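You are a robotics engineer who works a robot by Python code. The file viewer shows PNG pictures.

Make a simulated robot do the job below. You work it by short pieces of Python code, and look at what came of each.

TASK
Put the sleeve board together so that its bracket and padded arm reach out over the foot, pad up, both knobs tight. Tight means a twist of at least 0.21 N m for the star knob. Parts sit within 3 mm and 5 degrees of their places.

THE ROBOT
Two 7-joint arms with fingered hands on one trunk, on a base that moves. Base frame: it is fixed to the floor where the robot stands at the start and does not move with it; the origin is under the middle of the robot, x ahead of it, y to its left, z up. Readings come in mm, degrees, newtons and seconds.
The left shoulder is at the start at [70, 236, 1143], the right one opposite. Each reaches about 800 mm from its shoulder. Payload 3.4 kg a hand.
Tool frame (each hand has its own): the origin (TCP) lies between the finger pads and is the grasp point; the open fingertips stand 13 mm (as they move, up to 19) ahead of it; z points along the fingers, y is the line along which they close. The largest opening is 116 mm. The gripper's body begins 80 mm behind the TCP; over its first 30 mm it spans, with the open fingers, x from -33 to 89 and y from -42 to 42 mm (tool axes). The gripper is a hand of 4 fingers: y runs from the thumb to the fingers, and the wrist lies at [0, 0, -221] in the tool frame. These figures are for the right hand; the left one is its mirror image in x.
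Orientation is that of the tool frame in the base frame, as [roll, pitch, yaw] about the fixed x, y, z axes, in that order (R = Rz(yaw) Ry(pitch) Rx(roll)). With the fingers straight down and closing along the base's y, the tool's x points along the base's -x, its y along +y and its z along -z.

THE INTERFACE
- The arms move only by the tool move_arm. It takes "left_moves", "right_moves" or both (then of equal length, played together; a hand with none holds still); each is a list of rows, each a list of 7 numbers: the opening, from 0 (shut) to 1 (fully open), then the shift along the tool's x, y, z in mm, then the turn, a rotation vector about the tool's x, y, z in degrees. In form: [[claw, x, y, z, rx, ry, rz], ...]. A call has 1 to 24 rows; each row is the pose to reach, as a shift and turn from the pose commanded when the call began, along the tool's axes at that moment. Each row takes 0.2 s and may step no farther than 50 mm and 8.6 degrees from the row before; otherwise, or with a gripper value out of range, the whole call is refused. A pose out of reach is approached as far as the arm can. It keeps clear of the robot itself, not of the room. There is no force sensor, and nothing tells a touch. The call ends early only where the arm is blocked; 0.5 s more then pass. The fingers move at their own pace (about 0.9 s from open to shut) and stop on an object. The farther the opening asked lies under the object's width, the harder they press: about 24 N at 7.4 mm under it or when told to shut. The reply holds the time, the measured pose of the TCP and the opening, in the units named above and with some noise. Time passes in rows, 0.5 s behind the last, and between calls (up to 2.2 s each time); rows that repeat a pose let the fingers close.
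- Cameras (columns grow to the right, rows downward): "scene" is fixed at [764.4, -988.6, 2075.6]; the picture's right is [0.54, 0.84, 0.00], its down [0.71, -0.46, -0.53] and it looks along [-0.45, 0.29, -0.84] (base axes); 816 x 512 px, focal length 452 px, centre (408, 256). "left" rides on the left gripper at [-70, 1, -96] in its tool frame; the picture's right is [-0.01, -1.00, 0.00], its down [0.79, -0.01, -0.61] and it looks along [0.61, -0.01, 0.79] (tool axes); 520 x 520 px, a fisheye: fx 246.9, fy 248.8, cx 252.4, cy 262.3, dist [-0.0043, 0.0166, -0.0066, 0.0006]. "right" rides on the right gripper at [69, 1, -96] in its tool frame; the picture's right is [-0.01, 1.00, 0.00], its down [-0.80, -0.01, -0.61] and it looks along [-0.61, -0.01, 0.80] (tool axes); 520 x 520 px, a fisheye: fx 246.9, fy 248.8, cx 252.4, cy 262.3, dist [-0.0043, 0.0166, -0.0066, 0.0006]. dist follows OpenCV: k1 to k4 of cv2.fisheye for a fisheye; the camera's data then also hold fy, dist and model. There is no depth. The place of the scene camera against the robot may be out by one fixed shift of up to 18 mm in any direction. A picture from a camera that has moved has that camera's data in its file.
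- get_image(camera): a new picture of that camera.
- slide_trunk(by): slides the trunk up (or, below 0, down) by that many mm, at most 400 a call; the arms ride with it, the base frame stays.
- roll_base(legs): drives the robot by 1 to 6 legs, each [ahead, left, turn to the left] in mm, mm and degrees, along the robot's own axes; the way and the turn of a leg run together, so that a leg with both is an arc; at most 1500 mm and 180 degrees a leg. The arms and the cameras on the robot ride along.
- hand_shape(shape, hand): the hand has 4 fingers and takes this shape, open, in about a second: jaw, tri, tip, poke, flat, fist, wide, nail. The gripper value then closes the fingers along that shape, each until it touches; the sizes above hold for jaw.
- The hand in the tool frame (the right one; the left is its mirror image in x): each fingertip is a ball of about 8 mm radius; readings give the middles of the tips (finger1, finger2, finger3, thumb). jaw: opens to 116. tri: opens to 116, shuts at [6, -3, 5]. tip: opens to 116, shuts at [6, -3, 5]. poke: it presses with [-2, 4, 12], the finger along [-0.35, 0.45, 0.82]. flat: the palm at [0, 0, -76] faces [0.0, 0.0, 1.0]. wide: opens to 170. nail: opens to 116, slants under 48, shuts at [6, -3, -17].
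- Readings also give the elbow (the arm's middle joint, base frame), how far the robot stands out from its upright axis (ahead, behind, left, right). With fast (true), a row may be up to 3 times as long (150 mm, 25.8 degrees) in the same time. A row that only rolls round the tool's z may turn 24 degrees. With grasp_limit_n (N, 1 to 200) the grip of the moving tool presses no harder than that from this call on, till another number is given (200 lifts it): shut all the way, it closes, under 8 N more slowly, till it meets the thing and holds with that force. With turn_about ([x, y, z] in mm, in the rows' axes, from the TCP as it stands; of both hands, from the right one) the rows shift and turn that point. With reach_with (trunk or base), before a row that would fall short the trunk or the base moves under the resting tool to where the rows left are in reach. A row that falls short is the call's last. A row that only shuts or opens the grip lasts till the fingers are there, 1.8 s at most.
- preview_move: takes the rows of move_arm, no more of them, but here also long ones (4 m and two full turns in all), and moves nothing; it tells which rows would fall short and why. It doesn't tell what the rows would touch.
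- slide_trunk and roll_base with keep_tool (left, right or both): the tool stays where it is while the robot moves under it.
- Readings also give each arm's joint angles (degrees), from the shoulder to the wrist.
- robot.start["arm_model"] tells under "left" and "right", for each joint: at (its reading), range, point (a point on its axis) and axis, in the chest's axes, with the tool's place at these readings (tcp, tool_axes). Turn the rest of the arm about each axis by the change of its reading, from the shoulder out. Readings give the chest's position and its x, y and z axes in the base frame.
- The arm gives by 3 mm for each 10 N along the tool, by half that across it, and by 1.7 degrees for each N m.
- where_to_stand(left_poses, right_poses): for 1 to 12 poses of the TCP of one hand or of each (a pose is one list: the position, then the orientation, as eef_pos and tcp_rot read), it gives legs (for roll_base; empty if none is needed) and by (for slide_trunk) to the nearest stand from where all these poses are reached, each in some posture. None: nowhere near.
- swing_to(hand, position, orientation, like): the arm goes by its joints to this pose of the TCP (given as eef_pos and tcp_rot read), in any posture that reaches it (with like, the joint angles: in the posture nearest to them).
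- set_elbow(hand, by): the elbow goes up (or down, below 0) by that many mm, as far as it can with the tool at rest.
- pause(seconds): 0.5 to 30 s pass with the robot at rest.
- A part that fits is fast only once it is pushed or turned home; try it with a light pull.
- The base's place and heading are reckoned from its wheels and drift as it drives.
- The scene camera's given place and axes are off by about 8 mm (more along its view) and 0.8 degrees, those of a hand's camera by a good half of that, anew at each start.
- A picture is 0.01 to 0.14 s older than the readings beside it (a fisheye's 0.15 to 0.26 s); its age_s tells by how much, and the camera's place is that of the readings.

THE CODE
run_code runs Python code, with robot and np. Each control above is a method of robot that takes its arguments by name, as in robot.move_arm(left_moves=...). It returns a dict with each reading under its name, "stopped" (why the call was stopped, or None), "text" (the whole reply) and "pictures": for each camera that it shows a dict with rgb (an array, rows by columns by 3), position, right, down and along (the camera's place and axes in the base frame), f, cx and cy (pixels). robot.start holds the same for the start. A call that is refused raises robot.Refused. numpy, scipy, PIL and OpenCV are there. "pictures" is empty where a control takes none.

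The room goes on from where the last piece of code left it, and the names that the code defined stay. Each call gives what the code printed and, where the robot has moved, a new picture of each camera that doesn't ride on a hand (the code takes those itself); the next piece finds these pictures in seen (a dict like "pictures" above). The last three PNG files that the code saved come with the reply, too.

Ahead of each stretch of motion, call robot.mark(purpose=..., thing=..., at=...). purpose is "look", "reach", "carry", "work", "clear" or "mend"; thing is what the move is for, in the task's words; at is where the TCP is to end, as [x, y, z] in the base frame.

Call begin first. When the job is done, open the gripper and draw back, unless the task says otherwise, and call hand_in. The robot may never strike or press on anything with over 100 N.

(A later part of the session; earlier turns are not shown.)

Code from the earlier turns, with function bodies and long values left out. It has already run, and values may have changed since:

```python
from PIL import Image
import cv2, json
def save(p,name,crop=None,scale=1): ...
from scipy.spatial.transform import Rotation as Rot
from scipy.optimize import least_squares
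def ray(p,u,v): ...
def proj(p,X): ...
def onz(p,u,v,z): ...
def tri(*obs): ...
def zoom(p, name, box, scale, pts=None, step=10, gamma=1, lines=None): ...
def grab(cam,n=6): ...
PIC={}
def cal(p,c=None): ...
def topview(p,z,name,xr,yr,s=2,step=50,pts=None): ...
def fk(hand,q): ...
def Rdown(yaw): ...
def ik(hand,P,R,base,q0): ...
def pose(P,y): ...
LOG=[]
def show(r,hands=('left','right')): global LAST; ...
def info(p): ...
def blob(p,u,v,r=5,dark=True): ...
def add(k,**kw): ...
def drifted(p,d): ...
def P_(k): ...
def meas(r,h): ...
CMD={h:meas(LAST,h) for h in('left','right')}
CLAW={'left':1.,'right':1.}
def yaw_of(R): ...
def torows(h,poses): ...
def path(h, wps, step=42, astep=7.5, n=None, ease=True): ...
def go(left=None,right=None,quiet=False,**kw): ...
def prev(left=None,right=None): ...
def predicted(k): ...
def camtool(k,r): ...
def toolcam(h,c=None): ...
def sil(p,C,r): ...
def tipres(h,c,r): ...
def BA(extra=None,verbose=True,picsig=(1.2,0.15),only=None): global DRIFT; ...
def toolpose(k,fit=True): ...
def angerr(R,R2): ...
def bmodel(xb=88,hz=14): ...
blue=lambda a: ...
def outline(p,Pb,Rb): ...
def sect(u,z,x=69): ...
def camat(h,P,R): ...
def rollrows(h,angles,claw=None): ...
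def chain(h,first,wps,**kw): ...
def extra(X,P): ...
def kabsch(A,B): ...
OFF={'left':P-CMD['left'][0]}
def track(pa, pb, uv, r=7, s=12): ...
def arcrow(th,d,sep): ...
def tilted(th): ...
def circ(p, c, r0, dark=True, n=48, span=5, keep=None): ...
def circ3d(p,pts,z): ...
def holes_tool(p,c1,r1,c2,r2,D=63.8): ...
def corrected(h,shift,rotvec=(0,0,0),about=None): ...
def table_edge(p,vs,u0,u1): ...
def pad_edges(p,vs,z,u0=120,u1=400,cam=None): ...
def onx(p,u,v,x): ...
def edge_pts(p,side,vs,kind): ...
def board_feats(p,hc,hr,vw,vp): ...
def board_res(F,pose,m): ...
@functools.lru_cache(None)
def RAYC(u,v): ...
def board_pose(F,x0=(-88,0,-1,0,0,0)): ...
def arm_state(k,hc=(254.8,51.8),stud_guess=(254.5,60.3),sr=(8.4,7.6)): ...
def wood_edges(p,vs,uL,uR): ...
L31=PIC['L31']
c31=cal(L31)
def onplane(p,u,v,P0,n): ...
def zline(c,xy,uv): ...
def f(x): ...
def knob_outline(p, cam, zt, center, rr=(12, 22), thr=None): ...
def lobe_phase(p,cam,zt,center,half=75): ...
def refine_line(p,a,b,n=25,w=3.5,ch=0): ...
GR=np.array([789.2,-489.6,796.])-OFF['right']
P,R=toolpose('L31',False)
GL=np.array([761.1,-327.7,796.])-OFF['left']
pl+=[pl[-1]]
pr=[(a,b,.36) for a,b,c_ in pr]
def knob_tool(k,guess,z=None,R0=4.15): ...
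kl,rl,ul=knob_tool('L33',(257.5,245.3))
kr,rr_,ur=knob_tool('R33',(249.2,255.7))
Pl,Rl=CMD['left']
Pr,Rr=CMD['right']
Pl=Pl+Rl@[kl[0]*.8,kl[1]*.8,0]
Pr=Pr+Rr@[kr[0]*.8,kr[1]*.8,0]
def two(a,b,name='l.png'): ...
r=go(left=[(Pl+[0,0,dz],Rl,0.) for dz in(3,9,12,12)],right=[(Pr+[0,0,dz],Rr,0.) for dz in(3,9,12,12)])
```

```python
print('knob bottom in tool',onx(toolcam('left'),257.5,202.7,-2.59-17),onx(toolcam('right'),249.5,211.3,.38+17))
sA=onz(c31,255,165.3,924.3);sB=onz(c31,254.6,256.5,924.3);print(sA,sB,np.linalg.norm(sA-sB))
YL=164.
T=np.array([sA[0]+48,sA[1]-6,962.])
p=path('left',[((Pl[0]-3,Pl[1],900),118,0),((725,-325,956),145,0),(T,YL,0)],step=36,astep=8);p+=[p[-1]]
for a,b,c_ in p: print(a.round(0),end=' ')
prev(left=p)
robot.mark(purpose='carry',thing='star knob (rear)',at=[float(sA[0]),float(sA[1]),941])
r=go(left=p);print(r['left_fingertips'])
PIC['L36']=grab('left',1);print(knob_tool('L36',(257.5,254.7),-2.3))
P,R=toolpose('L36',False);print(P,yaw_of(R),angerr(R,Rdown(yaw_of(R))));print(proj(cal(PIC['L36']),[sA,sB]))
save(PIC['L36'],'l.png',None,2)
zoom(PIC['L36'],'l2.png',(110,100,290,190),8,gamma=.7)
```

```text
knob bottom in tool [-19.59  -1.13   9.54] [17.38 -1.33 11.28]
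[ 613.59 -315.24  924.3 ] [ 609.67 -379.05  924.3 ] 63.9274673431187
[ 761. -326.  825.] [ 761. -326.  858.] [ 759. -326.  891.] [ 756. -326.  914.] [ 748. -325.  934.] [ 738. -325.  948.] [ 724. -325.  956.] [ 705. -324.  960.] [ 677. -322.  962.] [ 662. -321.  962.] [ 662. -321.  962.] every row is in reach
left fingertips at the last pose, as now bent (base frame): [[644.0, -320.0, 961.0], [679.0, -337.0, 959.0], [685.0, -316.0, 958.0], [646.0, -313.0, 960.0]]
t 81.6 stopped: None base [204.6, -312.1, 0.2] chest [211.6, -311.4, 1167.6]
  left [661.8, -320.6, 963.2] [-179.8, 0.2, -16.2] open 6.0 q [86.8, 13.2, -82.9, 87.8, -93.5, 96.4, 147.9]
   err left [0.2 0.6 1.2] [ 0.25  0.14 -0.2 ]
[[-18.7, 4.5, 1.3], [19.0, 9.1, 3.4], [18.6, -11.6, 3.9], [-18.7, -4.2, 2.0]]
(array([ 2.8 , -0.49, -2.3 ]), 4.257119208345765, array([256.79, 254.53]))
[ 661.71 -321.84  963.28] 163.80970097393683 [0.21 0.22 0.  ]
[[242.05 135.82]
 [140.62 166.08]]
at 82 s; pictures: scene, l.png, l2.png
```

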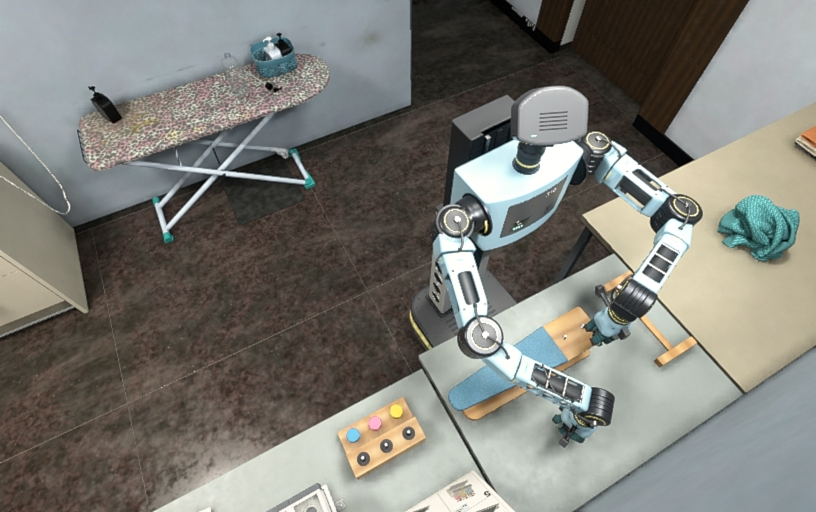

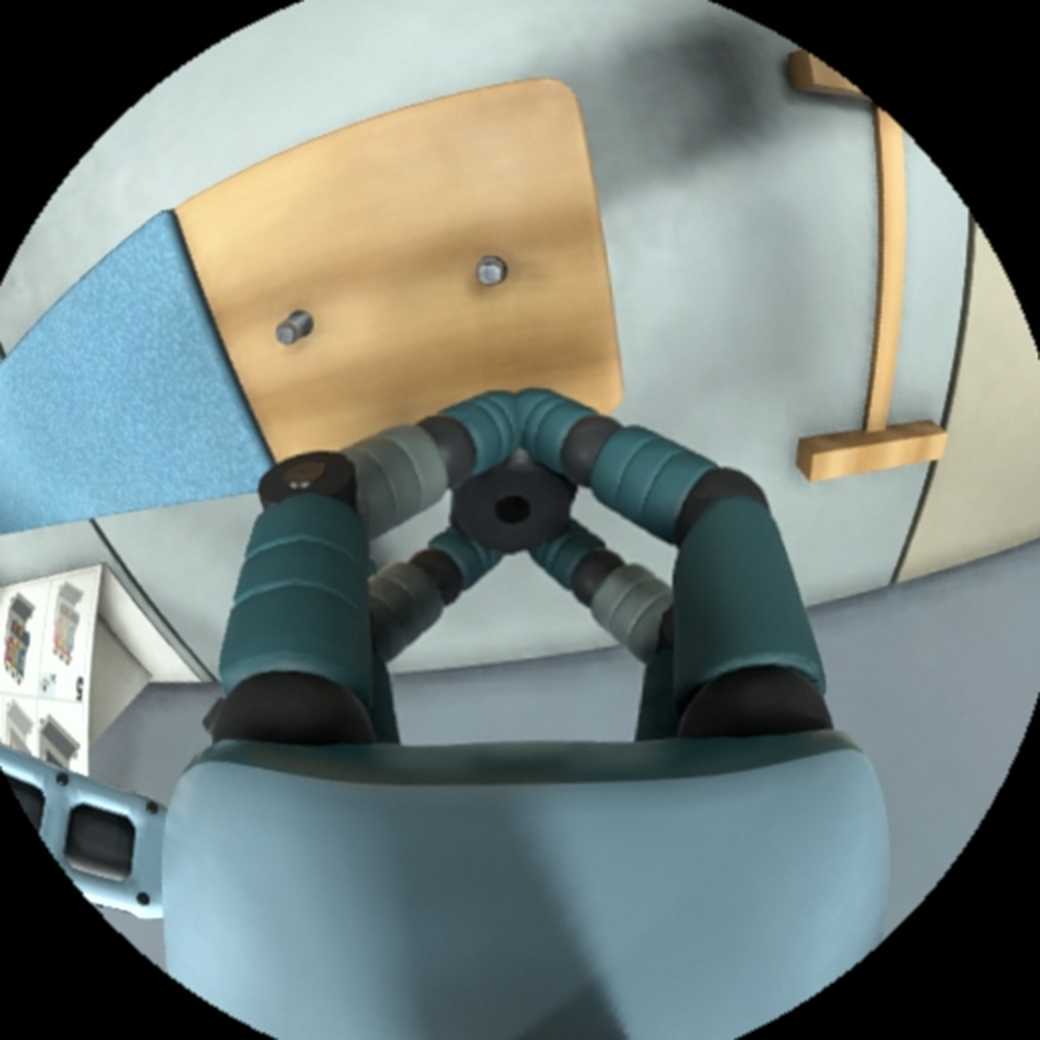

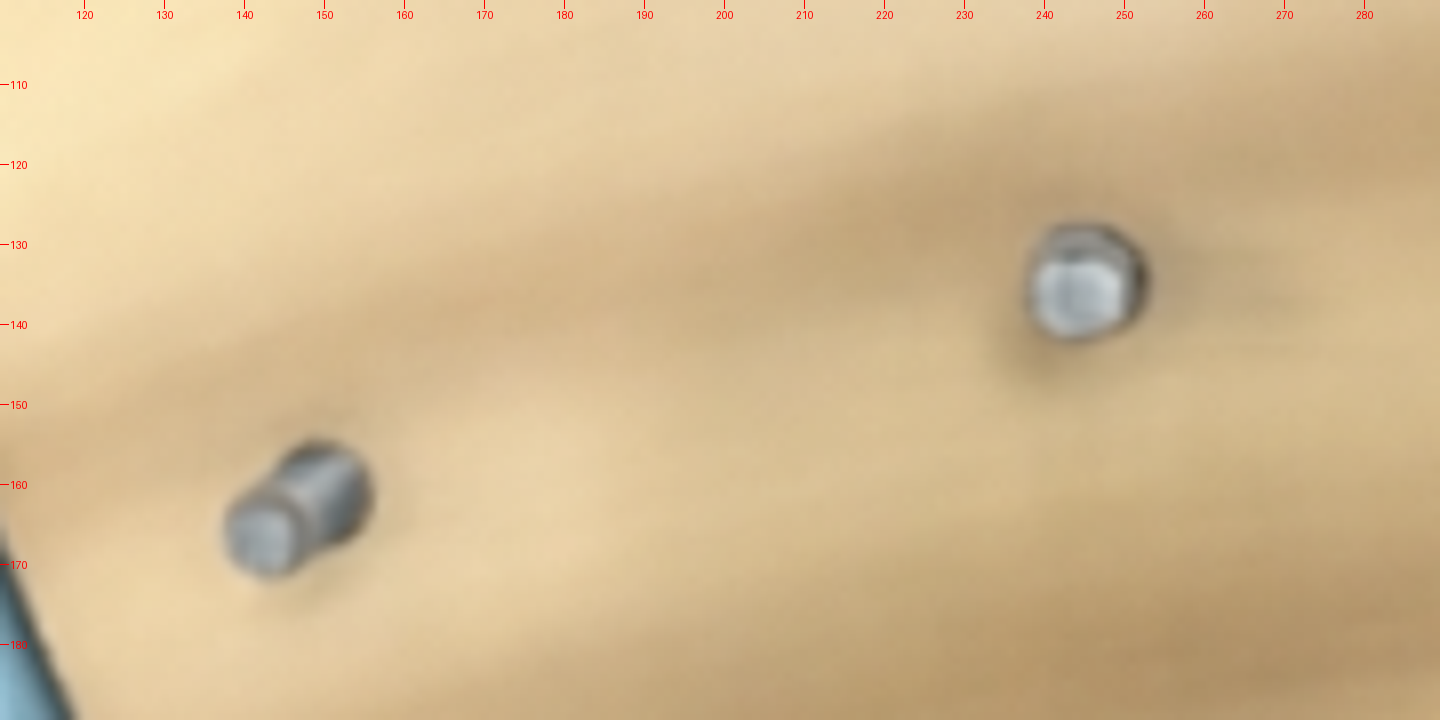

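```python
L36=PIC['L36'];c=cal(L36);P,R=toolpose('L36',False)
for z in(923,924.3,925.5):
    a,b=onz(c,244.1,135.9,z),onz(c,142.7,166.5,z);print(a,b,np.linalg.norm(a-b),np.degrees(np.arctan2(*(b-a)[1::-1])))
a,b=onz(c,244.1,135.9,924.3),onz(c,142.7,166.5,924.3);AB=a-b
KL=np.array([2.8,-.5,-2.3]);kb=P+R@(KL+[0,0,19.4]);print('knob bottom',kb)
Pn,Rn=corrected('left',a+[0,0,4]-kb,-angerr(R,Rdown(yaw_of(R)))*.7,kb)
robot.mark(purpose='carry',thing='star knob (rear)',at=Pn.tolist())
p=path('left',[((CMD['left'][0]*.25+Pn*.75)+[0,0,4],Rn,0),(Pn,Rn,0)],step=18);p+=[p[-1]]
r=go(left=p)
PIC['L37']=grab('left',1);print(knob_tool('L37',(257.5,254.7),-2.3))
P,R=toolpose('L37',False);print(P,yaw_of(R),angerr(R,Rdown(yaw_of(R))));uv=proj(cal(PIC['L37']),[a,b]);print(uv,P+R@(KL+[0,0,19.4]))
save(PIC['L37'],'l.png',None,2)
zoom(PIC['L37'],'l2.png',(100,215,180,285),12,gamma=.7,pts=uv)
```

```text
[ 614.12 -314.26  923.  ] [ 610.59 -378.53  923.  ] 64.36822944212905 -93.14699428379026
[ 613.96 -314.17  924.3 ] [ 610.46 -377.85  924.3 ] 63.77987221663728 -93.1469942837902
[ 613.81 -314.09  925.5 ] [ 610.34 -377.23  925.5 ] 63.23677323926014 -93.14699428379024
knob bottom [ 664.47 -322.08  946.17]
t 83.0 stopped: None base [204.6, -312.1, 0.2] chest [211.4, -311.2, 1167.7]
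  left [611.8, -312.9, 943.8] [-179.9, -0.3, -15.7] open 6.0 q [84.2, 18.0, -84.3, 102.0, -95.1, 94.9, 157.6]
   err left [ 0.8  0.4 -0.3] [ 0.16 -0.16  0.3 ]
(array([ 2.72, -0.51, -2.3 ]), 4.215658691082419, array([256.82, 254.45]))
[ 610.93 -314.91  944.01] 164.32213244380463 [-0.01 -0.35 -0.  ]
[[257.22 231.52]
 [157.73 251.82]] [ 613.87 -315.19  926.93]
at 83 s; pictures: scene, l.png, l2.png
```

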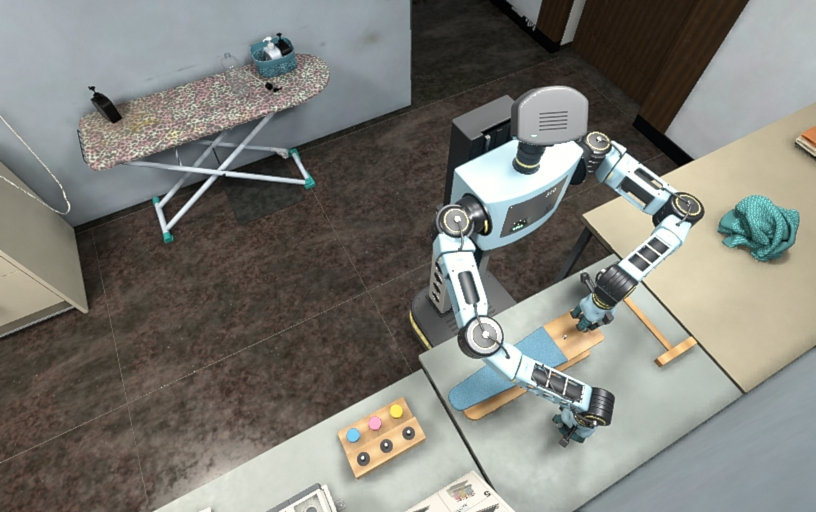

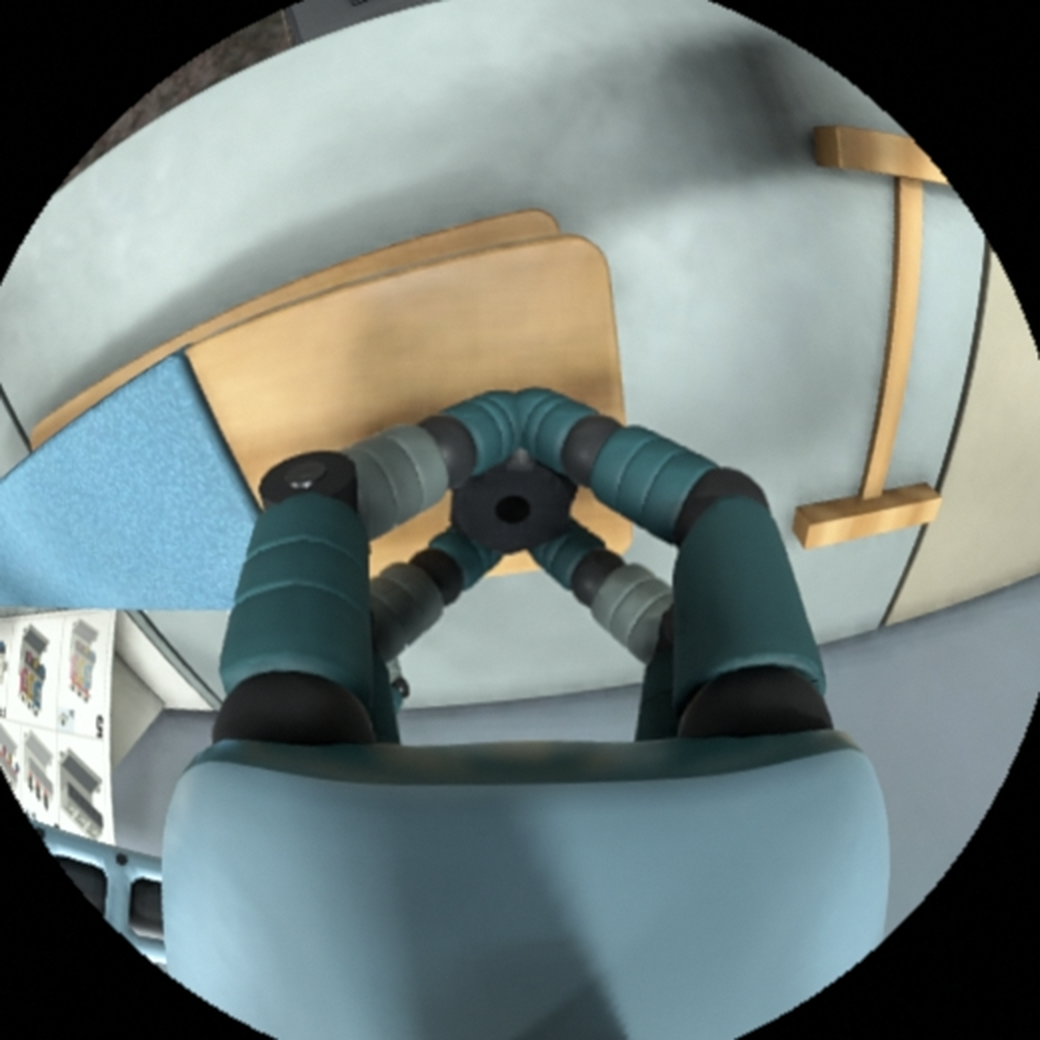

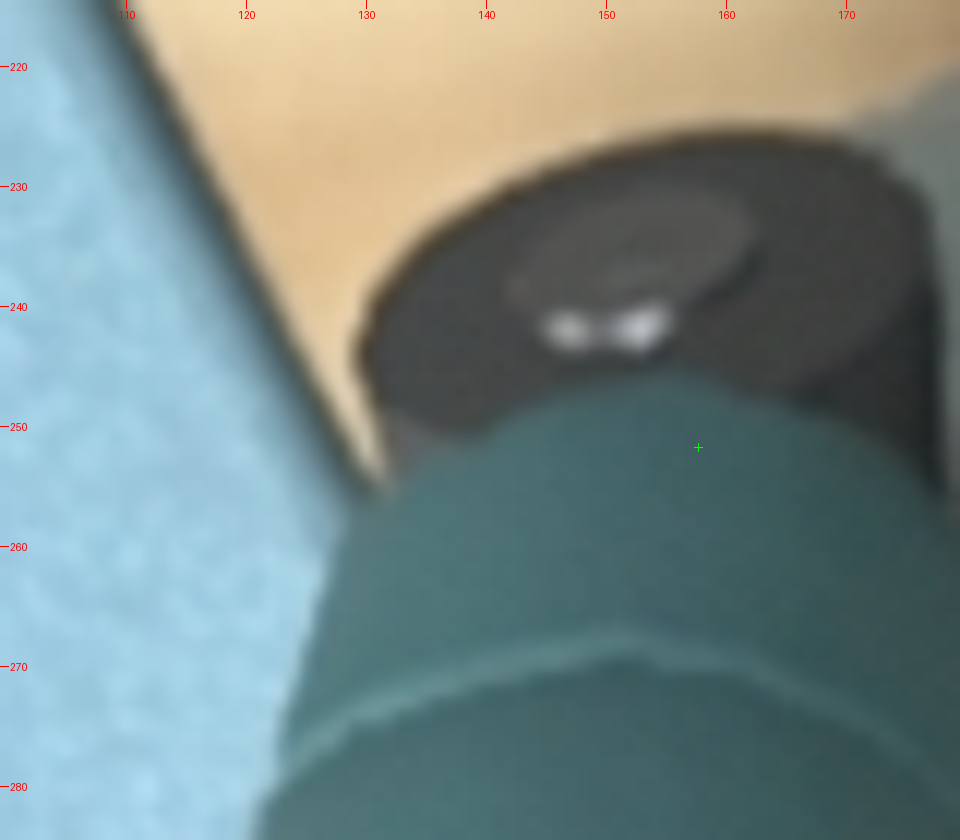

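```python
# board frame: origin on stud A at the board's top, x toward the nose, y = z cross x
def bframe(A,yaw): 
    return np.array([A[0],A[1],911.6]),Rot.from_euler('zy',[0,0]).as_matrix()@Rot.from_euler('z',yaw,degrees=True).as_matrix()@Rot.from_euler('y',.8,degrees=True).as_matrix()
EDG={'L':(1,54.8,np.arange(-22,88,3.)),'R':(1,-54.8,np.arange(-22,88,3.)),'rear':(0,-36.5,np.arange(-42,43,3.)),'seam':(0,94.6,np.arange(-48,49,3.))}
def find_edges(p,cam,O,Rf,off=None,w=3.5):
    a=cv2.GaussianBlur(p['rgb'].astype(np.float32),(0,0),.6);wood=a[...,0]-a[...,2];out={}
    wd=np.median(wood[wood>35]) 
    for k,(ax,val,ts) in EDG.items():
        val=val if off is None else off[k];sg=np.sign(val);pts=[]
        for t in ts:
            rr=np.arange(-w-2,w+1.5,.05);q=np.zeros((len(rr),3));q[:,ax]=val+sg*rr;q[:,1-ax]=t
            uv=proj(cam,O+q@Rf.T).astype(np.float32)
            if uv.min()<3 or uv.max()>516 or np.hypot(*(uv-260).T).max()>268: continue
            s=cv2.remap(wood,uv[None,:,0],uv[None,:,1],cv2.INTER_CUBIC)[0];red=cv2.remap(a[...,0],uv[None,:,0],uv[None,:,1],cv2.INTER_CUBIC)[0];bl=cv2.remap(a[...,2],uv[None,:,0],uv[None,:,1],cv2.INTER_CUBIC)[0]
            if s[:25].min()<.55*wd: continue
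            if k!='seam' and red[-15:].mean()<.45*red[:20].mean(): continue
            if k=='seam' and (bl[-8:].mean()<red[-8:].mean()+8): continue
            d=-np.convolve(np.gradient(s if k!='seam' else red),np.ones(11)/11,'same');i=d[30:-25].argmax()+30
            if d[i]*20<.22*wd: continue
            pts.append(uv[i])
        if len(pts)>=3: out[k]=np.array(pts,float)
    return out
def edge_vals(E,cam,O,Rf):
    return {k:np.array([(Rf.T@(onplane(cam,u,v,O,Rf[:,2])-O))[EDG[k][0]] for u,v in pts]) for k,pts in E.items()}
def register(key,A,yaw,off,draw=None,zprior=1.):
    p=PIC[key];cam=cal(p);x=np.array([A[0],A[1],0.,yaw])
    def fr(x):
        O,Rf=bframe(x,x[3]);return O+[0,0,x[2]],Rf
    for it,w in enumerate((5,2.5)):
        E=find_edges(p,cam,*fr(x),off,w)
        rays={k:np.array([ray(cam,u,v)[1] for u,v in pts]) for k,pts in E.items()};o=cam['position']
        def f(x):
            O,Rf=fr(x);r=[]
            for k,d in rays.items():
                q=(o+d*(((O-o)@Rf[:,2])/(d@Rf[:,2]))[:,None]-O)@Rf;r+=list((q[:,EDG[k][0]]-off[k])/np.sqrt(len(d)/6+1))
            return np.r_[r,x[2]*.25/zprior,(x[3]-yaw)*.3,(x[:2]-A[:2])*.02]
        s=least_squares(f,x,loss='soft_l1',f_scale=.1);x=s.x
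    if draw: zoom(p,draw,(0,0,520,400),2,pts=np.vstack(list(E.values())),step=50)
    return x,{k:len(v) for k,v in E.items()},np.abs(s.fun).mean()
c=cal(L36);YBD=-94.
O,Rf=bframe(a,YBD);E=find_edges(L36,c,O,Rf);V=edge_vals(E,c,O,Rf)
for k,v in V.items():print(k,len(v),np.median(v).round(2),v.round(1)[::3])
BOFF={k:float(np.median(v)) for k,v in V.items()}
zoom(L36,'l2.png',(0,0,520,400),2,pts=np.vstack(list(E.values())),step=50)
SA=a.copy()
for k in('L36','L31','L37'):print(k,register(k,SA,YBD,BOFF,'l.png'))
print(sA)
```

```text
R 37 -54.9 [-55.  -54.9 -54.6 -55.1 -54.7 -55.  -55.  -54.7 -54.8 -54.7 -55.1 -54.9 -54.8]
rear 29 -35.15 [-35.2 -35.2 -35.3 -35.1 -35.3 -35.1 -35.1 -35.1 -34.8 -35. ]
seam 32 95.7 [95.6 95.6 95.6 95.8 95.5 95.7 95.6 95.4 95.9 95.7 95.5]
Traceback (most recent call last):
  File "code76", line 47, in <module>
    for k in('L36','L31','L37'):print(k,register(k,SA,YBD,BOFF,'l.png'))
                                        ~~~~~~~~^^^^^^^^^^^^^^^^^^^^^^^
  File "code76", line 31, in register
    E=find_edges(p,cam,*fr(x),off,w)
  File "code76", line 10, in find_edges
    val=val if off is None else off[k];sg=np.sign(val);pts=[]
                                ~~~^^^
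KeyError: 'L'
at 83 s; pictures: l2.png
```

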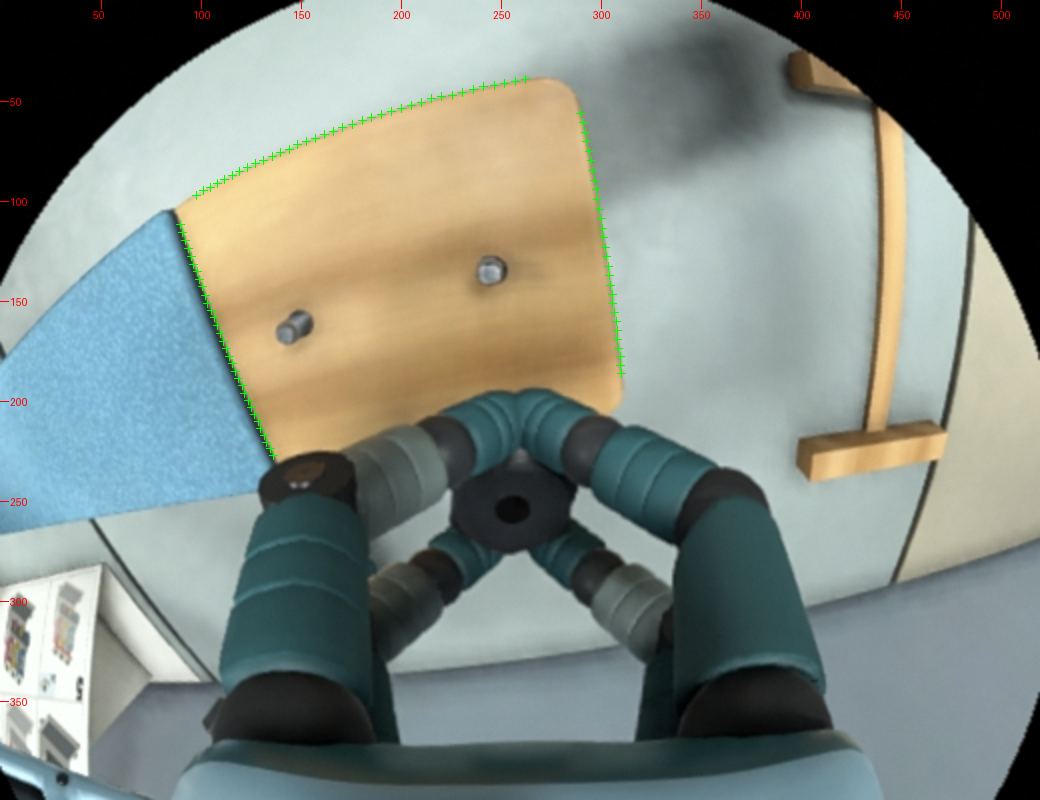

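```python
O,Rf=bframe(sA,YBD);V=edge_vals(find_edges(L31,c31,O,Rf),c31,O,Rf)
for k,v in V.items():print(k,len(v),np.median(v).round(2),v.round(1)[::3])
BOFF['L']=BOFF['R']+float(np.median(V['L'])-np.median(V['R']));print(BOFF)
for k in('L36','L31','L37'):print(k,register(k,SA,YBD,BOFF,'l.png'))
print(sA,SA)
```

```text
L 21 57.0 [57.2 57.1 57.1 57.  57.1 57.  56.4]
R 19 -55.2 [-55.1 -55.4 -55.1 -55.5 -55.4 -55.2 -55. ]
rear 24 -35.63 [-35.7 -35.6 -35.5 -35.8 -35.6 -36.1 -36.4 -35.4]
seam 24 95.85 [96.2 96.  95.9 95.9 95.9 95.9 95.8 95.7]
{'R': -54.89999985821527, 'rear': -35.1500023833801, 'seam': 95.69999858736642, 'L': 57.30000185271129}
L36 (array([ 614.01, -314.17,    0.01,  -94.03]), {'R': 37, 'rear': 29, 'seam': 33}, 0.05109836402423899)
L31 (array([ 613.31, -314.86,    0.45,  -94.06]), {'L': 21, 'R': 19, 'rear': 24, 'seam': 25}, 0.09523495606722757)
L37 (array([ 611.16, -314.3 ,   -1.42,  -93.76]), {'L': 6, 'R': 22, 'rear': 15, 'seam': 16}, 0.07390582416551732)
[ 613.59 -315.24  924.3 ] [ 613.96 -314.17  924.3 ]
at 83 s; pictures: l.png
```

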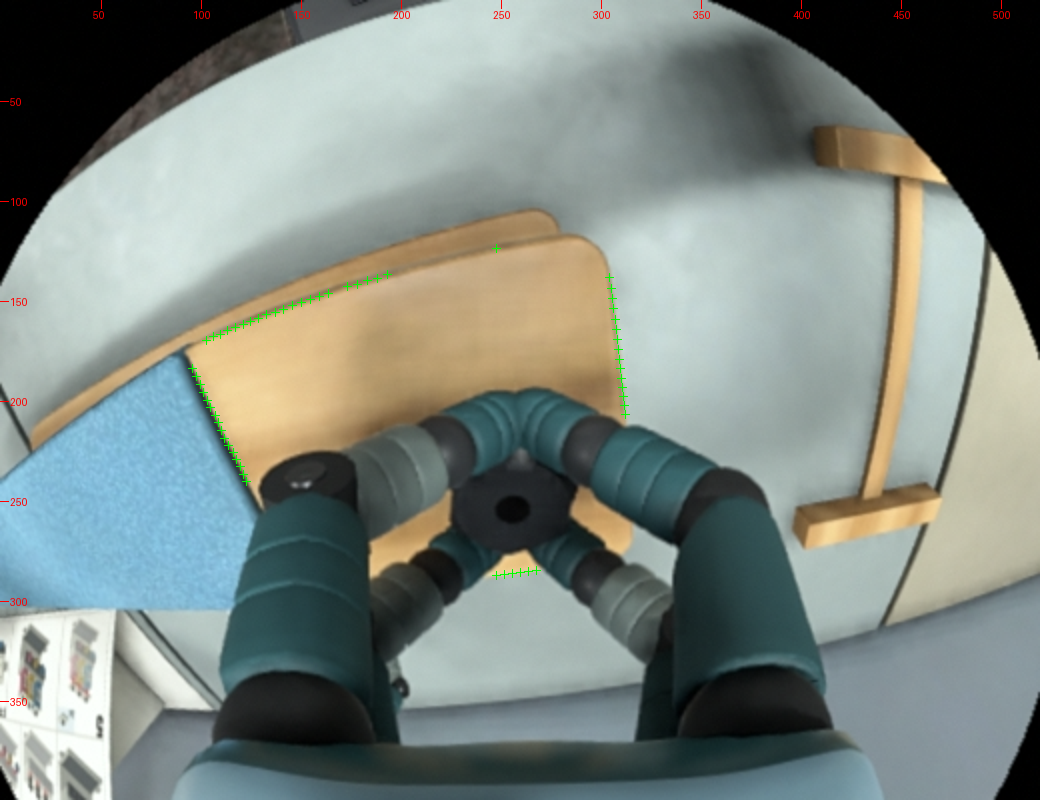

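```python
L37=PIC['L37'];c=cal(L37);x,_,_=register('L37',SA,YBD,BOFF)
def board_lines(cam,x):
    O,Rf=bframe(x,x[3]);O=O+[0,0,x[2]];ls=[]
    for k,(ax,_,ts) in EDG.items():
        q=np.zeros((len(ts),3));q[:,ax]=BOFF[k];q[:,1-ax]=ts;ls.append(proj(cam,O+q@Rf.T))
    return ls
zoom(L37,'l.png',(215,95,325,175),12,lines=board_lines(c,x))
zoom(L37,'l2.png',(180,235,330,305),9,lines=board_lines(c,x),gamma=.7)
```

```text
at 83 s; pictures: l.png, l2.png
```

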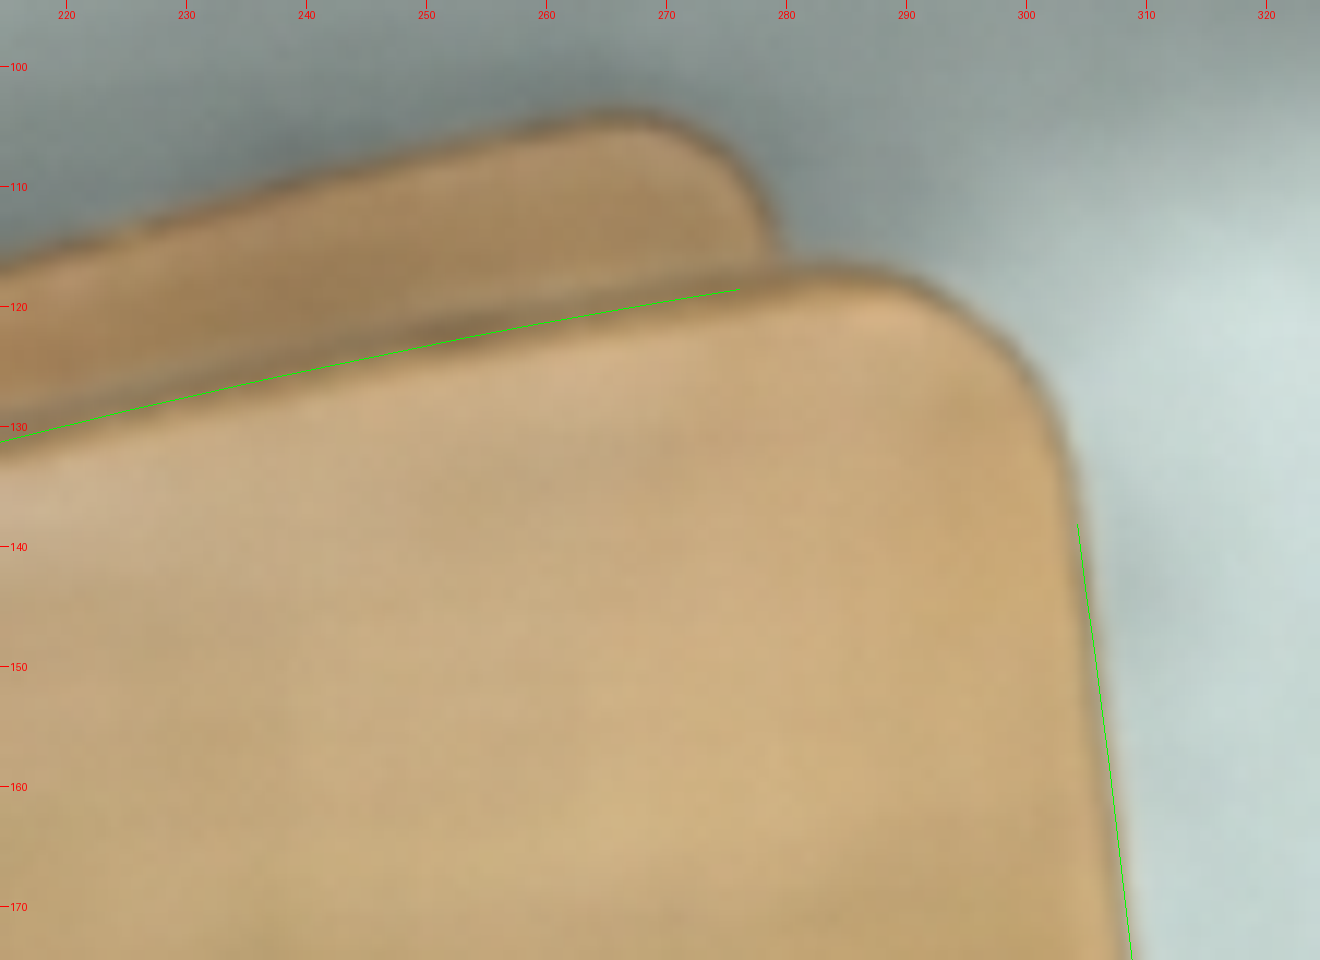

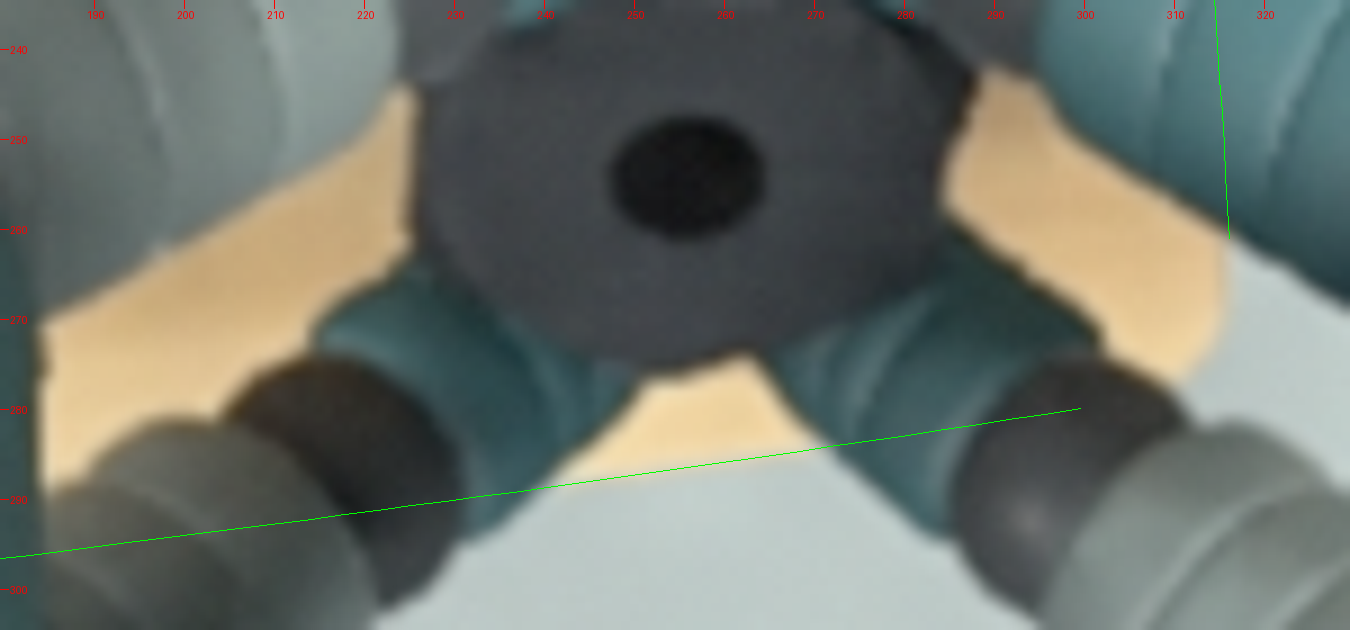

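```python
P1,R1_=corrected('left',[-2.0,.85,0])
r=go(left=[(P1+[0,0,dz],R1_,0.) for dz in(0,-2,-4,-5.5,-5.5)]);print(r['left_fingertips'])
PIC['L38']=grab('left',1)
def report(k,kz=-2.3,guess=(257,254.5),draw=None):
    p=PIC[k];P,R=toolpose(k,False);kt,rad,uv=knob_tool(k,guess,kz);x,n,e=register(k,SA,YBD,BOFF,draw)
    kw=P+R@kt;print(k,'TCP',P,'yaw %.2f'%yaw_of(R),'| knob in tool',kt,'r %.2f'%rad,uv,'| stud A',x,n,'| knob-stud',kw[:2]-x[:2],'top over board %.1f'%(kw[2]-911.6-x[2]))
    return kw,x
report('L37');report('L38')
zoom(PIC['L38'],'l.png',(180,185,330,305),7,gamma=.6)
```

```text
t 84.5 stopped: None base [204.6, -312.1, 0.2] chest [210.4, -311.0, 1167.4]
  left [610.8, -312.3, 941.1] [-179.9, -0.4, -15.9] open 6.8 q [83.8, 18.4, -84.6, 102.5, -95.4, 94.6, 157.7]
   err left [1.8 0.1 2.5] [ 0.13 -0.26  0.1 ]
[[-18.4, 2.8, 0.4], [19.0, 8.0, 3.1], [19.0, -11.7, 2.7], [-18.8, -4.1, 1.2]]
L37 TCP [ 610.93 -314.91  944.01] yaw 164.32 | knob in tool [ 2.76 -0.47 -2.3 ] r 4.25 [256.51 254.39] | stud A [ 611.16 -314.3    -1.42  -93.76] {'L': 6, 'R': 22, 'rear': 15, 'seam': 16} | knob-stud [ 2.55 -0.91] top over board 36.1
L38 TCP [ 609.46 -313.77  941.44] yaw 164.27 | knob in tool [ 3.25 -0.8  -2.3 ] r 4.20 [256.8  254.84] | stud A [ 613.66 -314.95    0.38  -93.98] {'L': 10, 'R': 34, 'rear': 14, 'seam': 18} | knob-stud [-0.87  1.07] top over board 31.8
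at 85 s; pictures: scene, l.png
```

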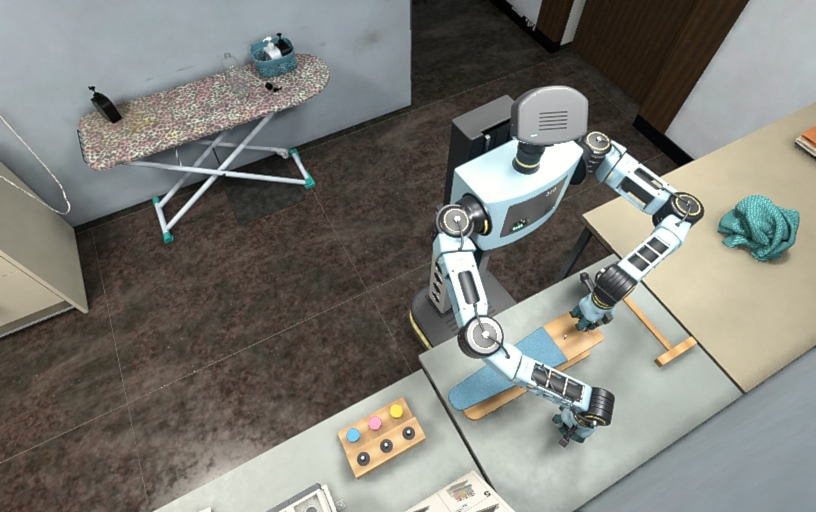

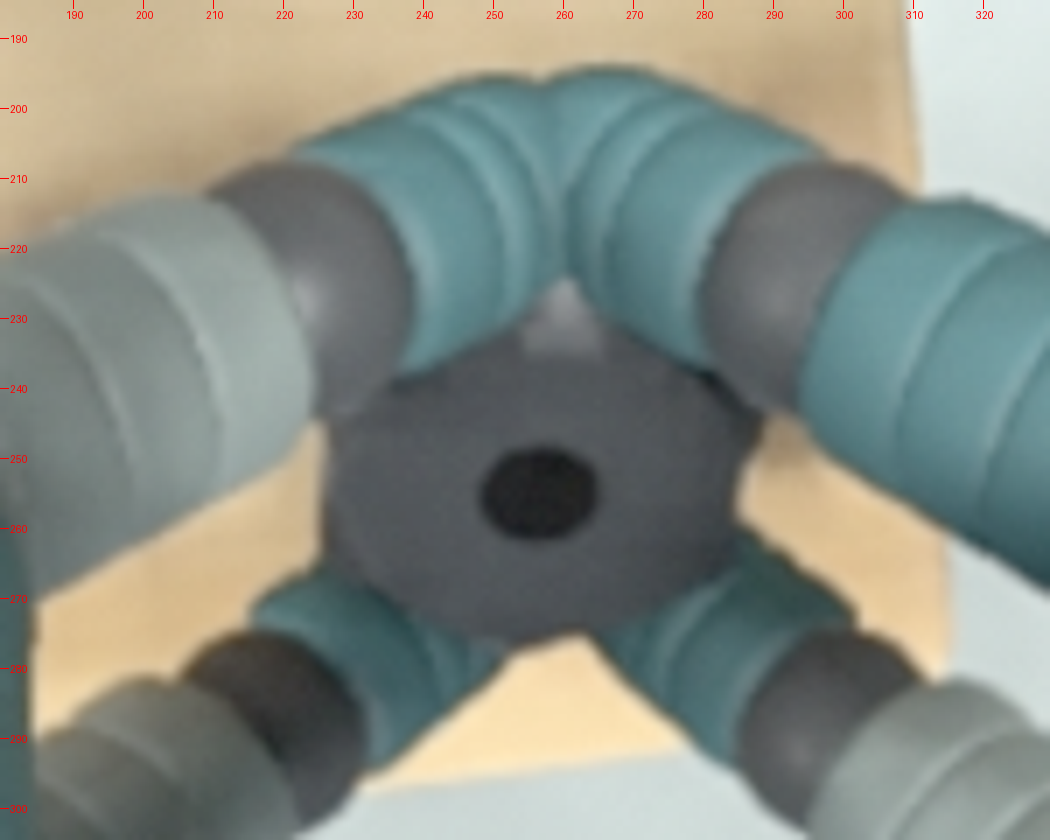

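```python
def turn(h,angles,dz=None,claw=None,about=None,pre=(),post=(),quiet=False,**kw):
    # rows that roll about the tool's z (positive = clockwise from above); dz = shift along the tool per row
    P0,R0_=CMD[h];c=CLAW[h] if claw is None else claw;dz=np.zeros(len(angles)) if dz is None else dz
    rows=[list(map(float,x)) for x in pre]+[[float(c),0.,0.,float(z),0.,0.,float(a)] for a,z in zip(angles,dz)]+[list(map(float,x)) for x in post]
    if about is not None: kw['turn_about']=list(map(float,about))
    r=robot.move_arm(**{h+'_moves':rows},**kw)
    l=rows[-1];Rr_=Rot.from_rotvec(np.radians(l[4:7])).as_matrix();ab=np.zeros(3) if about is None else np.array(about,float)
    CMD[h]=(P0+R0_@(ab+np.array(l[1:4])-Rr_@ab),R0_@Rr_);CLAW[h]=l[0]
    LOG.append({k:v for k,v in r.items() if k!='pictures'});globals()['LAST']=r
    P,R=meas(r,h)
    if not quiet or r['stopped']: print('t',r['time'],r['stopped'],h,P,'err',(P-CMD[h][0]).round(1),angerr(R,CMD[h][1]).round(2),'j7',r[h+'_joint angles'][6],'open',r[h+'_opening'],r[h+'_fingertips'])
    if r['stopped']: print(r['text'])
    return r
robot.mark(purpose='work',thing='star knob (rear): start it on the thread',at=CMD['left'][0].tolist())
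P1,R1_=corrected('left',[.8,-.7,0])
r=go(left=[(CMD['left'][0]+[0,0,2.6],R1_,0.),(P1+[0,0,2.6],R1_,0.),(P1+[0,0,1.3],R1_,0.)],quiet=True)
r=turn('left',list(np.arange(8,80.1,8))+[80],about=[2.9,-.6,0])
PIC['L39']=grab('left',1);report('L39',draw='l2.png')
zoom(PIC['L39'],'l.png',(180,90,330,305),5,gamma=.6)
```

```text
t 87.9 None left [ 612.6 -311.3  940.7] err [ 0.1 -0.9  0.8] [ 0.32 -0.07 -0.1 ] j7 77.1 open 7.1 [[-18.4, 2.7, 1.6], [19.1, 8.3, 2.8], [18.6, -11.0, 2.8], [-18.8, -3.6, 1.0]]
L39 TCP [ 611.1  -310.89  940.05] yaw 84.03 | knob in tool [ 3.57 -0.21 -2.3 ] r 4.19 [256.27 255.14] | stud A [ 612.64 -313.82    0.16  -95.51] {'L': 7, 'R': 7, 'rear': 8, 'seam': 29} | knob-stud [-1.7  -0.65] top over board 30.6
at 88 s; pictures: scene, l2.png, l.png
```

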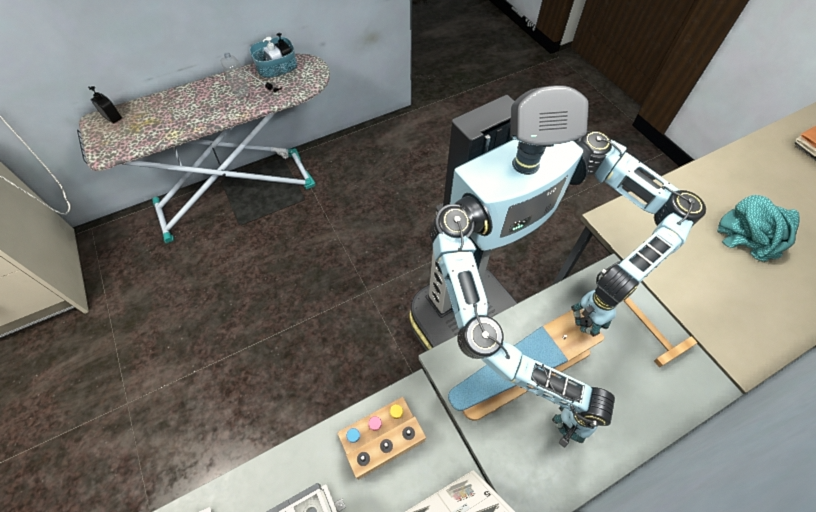

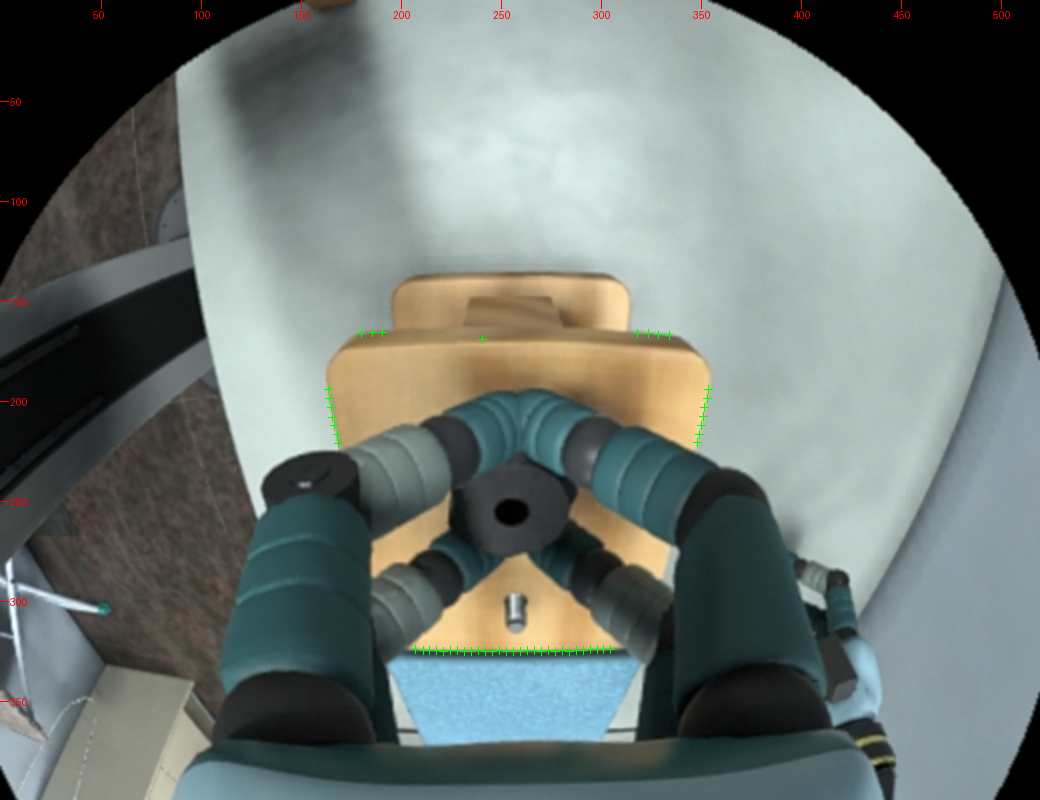

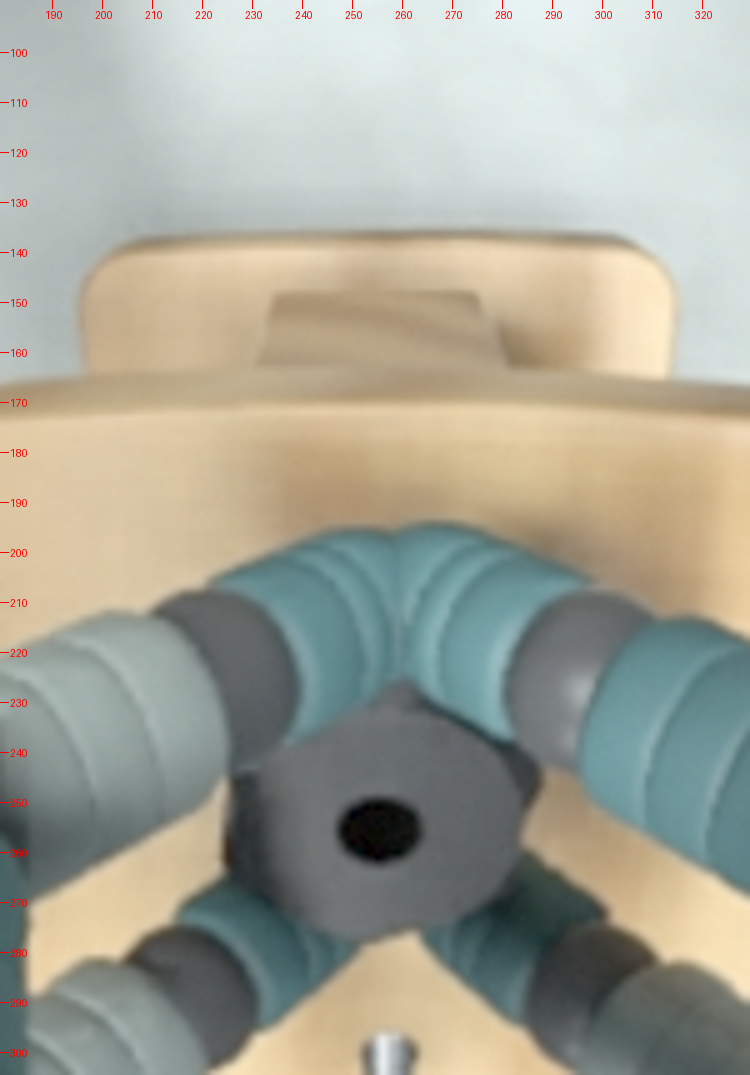

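```python
zoom(PIC['L39'],'l.png',(215,220,300,330),10,gamma=.55)
def knob_pose(k,guess,zg=-2.3,RD=14.4,RH=4.24,keep=None):
    p=PIC[k];t=toolcam(p['cam']);eh=circ(p,guess,(8.5,6.9),span=2.6);eh=circ(p,eh.mean(0),(8.5,6.9),span=2.)
    s=least_squares(lambda x:[np.linalg.norm(onplane(t,u,v,np.r_[x[:2],zg],np.array([x[2],x[3],1.]))-np.r_[x[:2],zg])-x[4] for u,v in eh],[2 if p['cam']=='left' else -2,0,0,0,RH],loss='soft_l1',f_scale=.05)
    return s.x[:2].round(2),np.degrees(s.x[2:4]).round(1),s.x[4].round(2)
for k in('L33','L34','L35','L36','L37','L38','L39'):print(k,knob_pose(k,(257.5,245.3) if k=='L33' else (256.8,254.8)))
```

```text
L33 (array([-2.58, -1.1 ]), array([ 1.6, -0.9]), 4.22)
L34 (array([ 2.59, -0.99]), array([163.7, -21. ]), 4.33)
L35 (array([ 2.8 , -1.01]), array([-1.6,  3.3]), 4.37)
L36 (array([ 2.66, -0.44]), array([197.5, -10. ]), 4.36)
L37 (array([ 2.59, -0.49]), array([204.4, -11.6]), 4.33)
L38 (array([ 3.06, -0.79]), array([188.6, -15.2]), 4.24)
L39 (array([ 3.39, -0.24]), array([200.2, -14.3]), 4.27)
at 88 s; pictures: l.png
```

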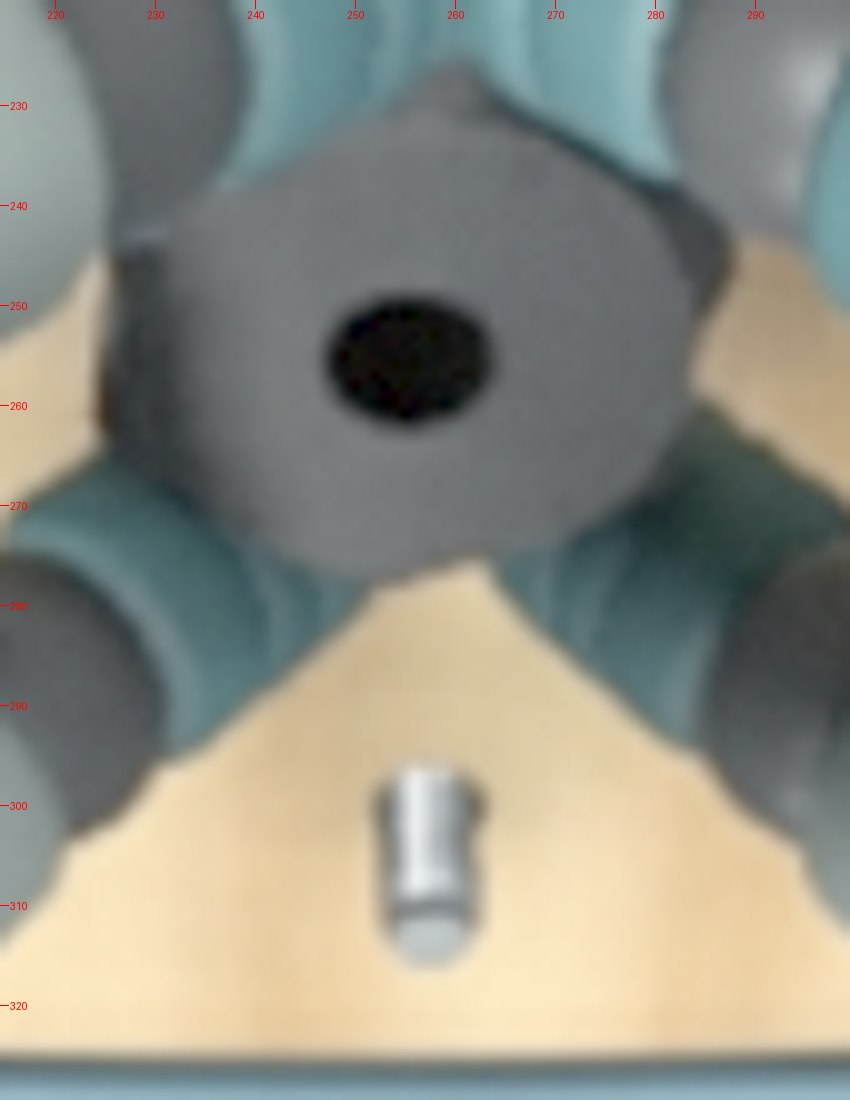

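```python
L39=PIC['L39'];c=cal(L39);P,R=toolpose('L39',False)
kt,_,_=knob_tool('L39',(255.5,255.5),-2.3);kw=P+R@kt
for z in(923.3,924.3,925.3):
    b_=onz(c,257.7,313.4,z);print(z,b_,'knob - B',kw-b_,np.degrees(np.arctan2(*(b_-kw)[1::-1])),np.linalg.norm((b_-kw)[:2]))
O,Rf=bframe(SA,-95.5);E=find_edges(L39,c,O,Rf,BOFF,5)
for k in('seam','L','R'):
    Q=np.array([onplane(c,u,v,O,Rf[:,2]) for u,v in E[k]]);d=np.linalg.svd(Q[:,:2]-Q[:,:2].mean(0))[2][0];print(k,np.degrees(np.arctan2(d[1],d[0]))%90,Q.mean(0))
```

```text
923.3 [ 606.97 -379.32  923.3 ] knob - B [ 3.99 64.85 19.05] -93.52356047518275 64.97774632719478
924.3 [ 607.05 -378.17  924.3 ] knob - B [ 3.92 63.7  18.05] -93.51783529675092 63.823530869515345
925.3 [ 607.13 -377.02  925.3 ] knob - B [ 3.84 62.55 17.05] -93.51189923082283 62.66931607256487
seam 84.19276453779034 [ 604.77 -409.61  910.26]
L 83.7155002120725 [ 670.32 -306.54  911.78]
R 85.80959391558127 [ 559.84 -294.39  911.8 ]
at 88 s; pictures: none, as the robot has not moved
```

```python
print('edge',table_edge(L39,range(40,150,5),78,125),'before',table_edge(L31,range(40,190,5),85,125))
S39=grab('scene',1)
try:
    Sprev=PIC['S31']
except KeyError: Sprev=None
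print(track(PIC['S19'],S39,(474,414),6,5))
zoom(S39,'s.png',(440,300,620,430),7)
a_=np.array(Image.fromarray(L39['rgb']).crop((150,125,365,200)).resize((1505,525),Image.BICUBIC));Image.fromarray(a_).save('l.png')
```

```text
edge (6.13266326560543, 426.9946860337501, 0.2653009800940822) before (4.585520712624826, 426.9554727489349, 0.37215264592072117)
((473.97, 414.1), 0.89)
at 88 s; pictures: s.png, l.png
```

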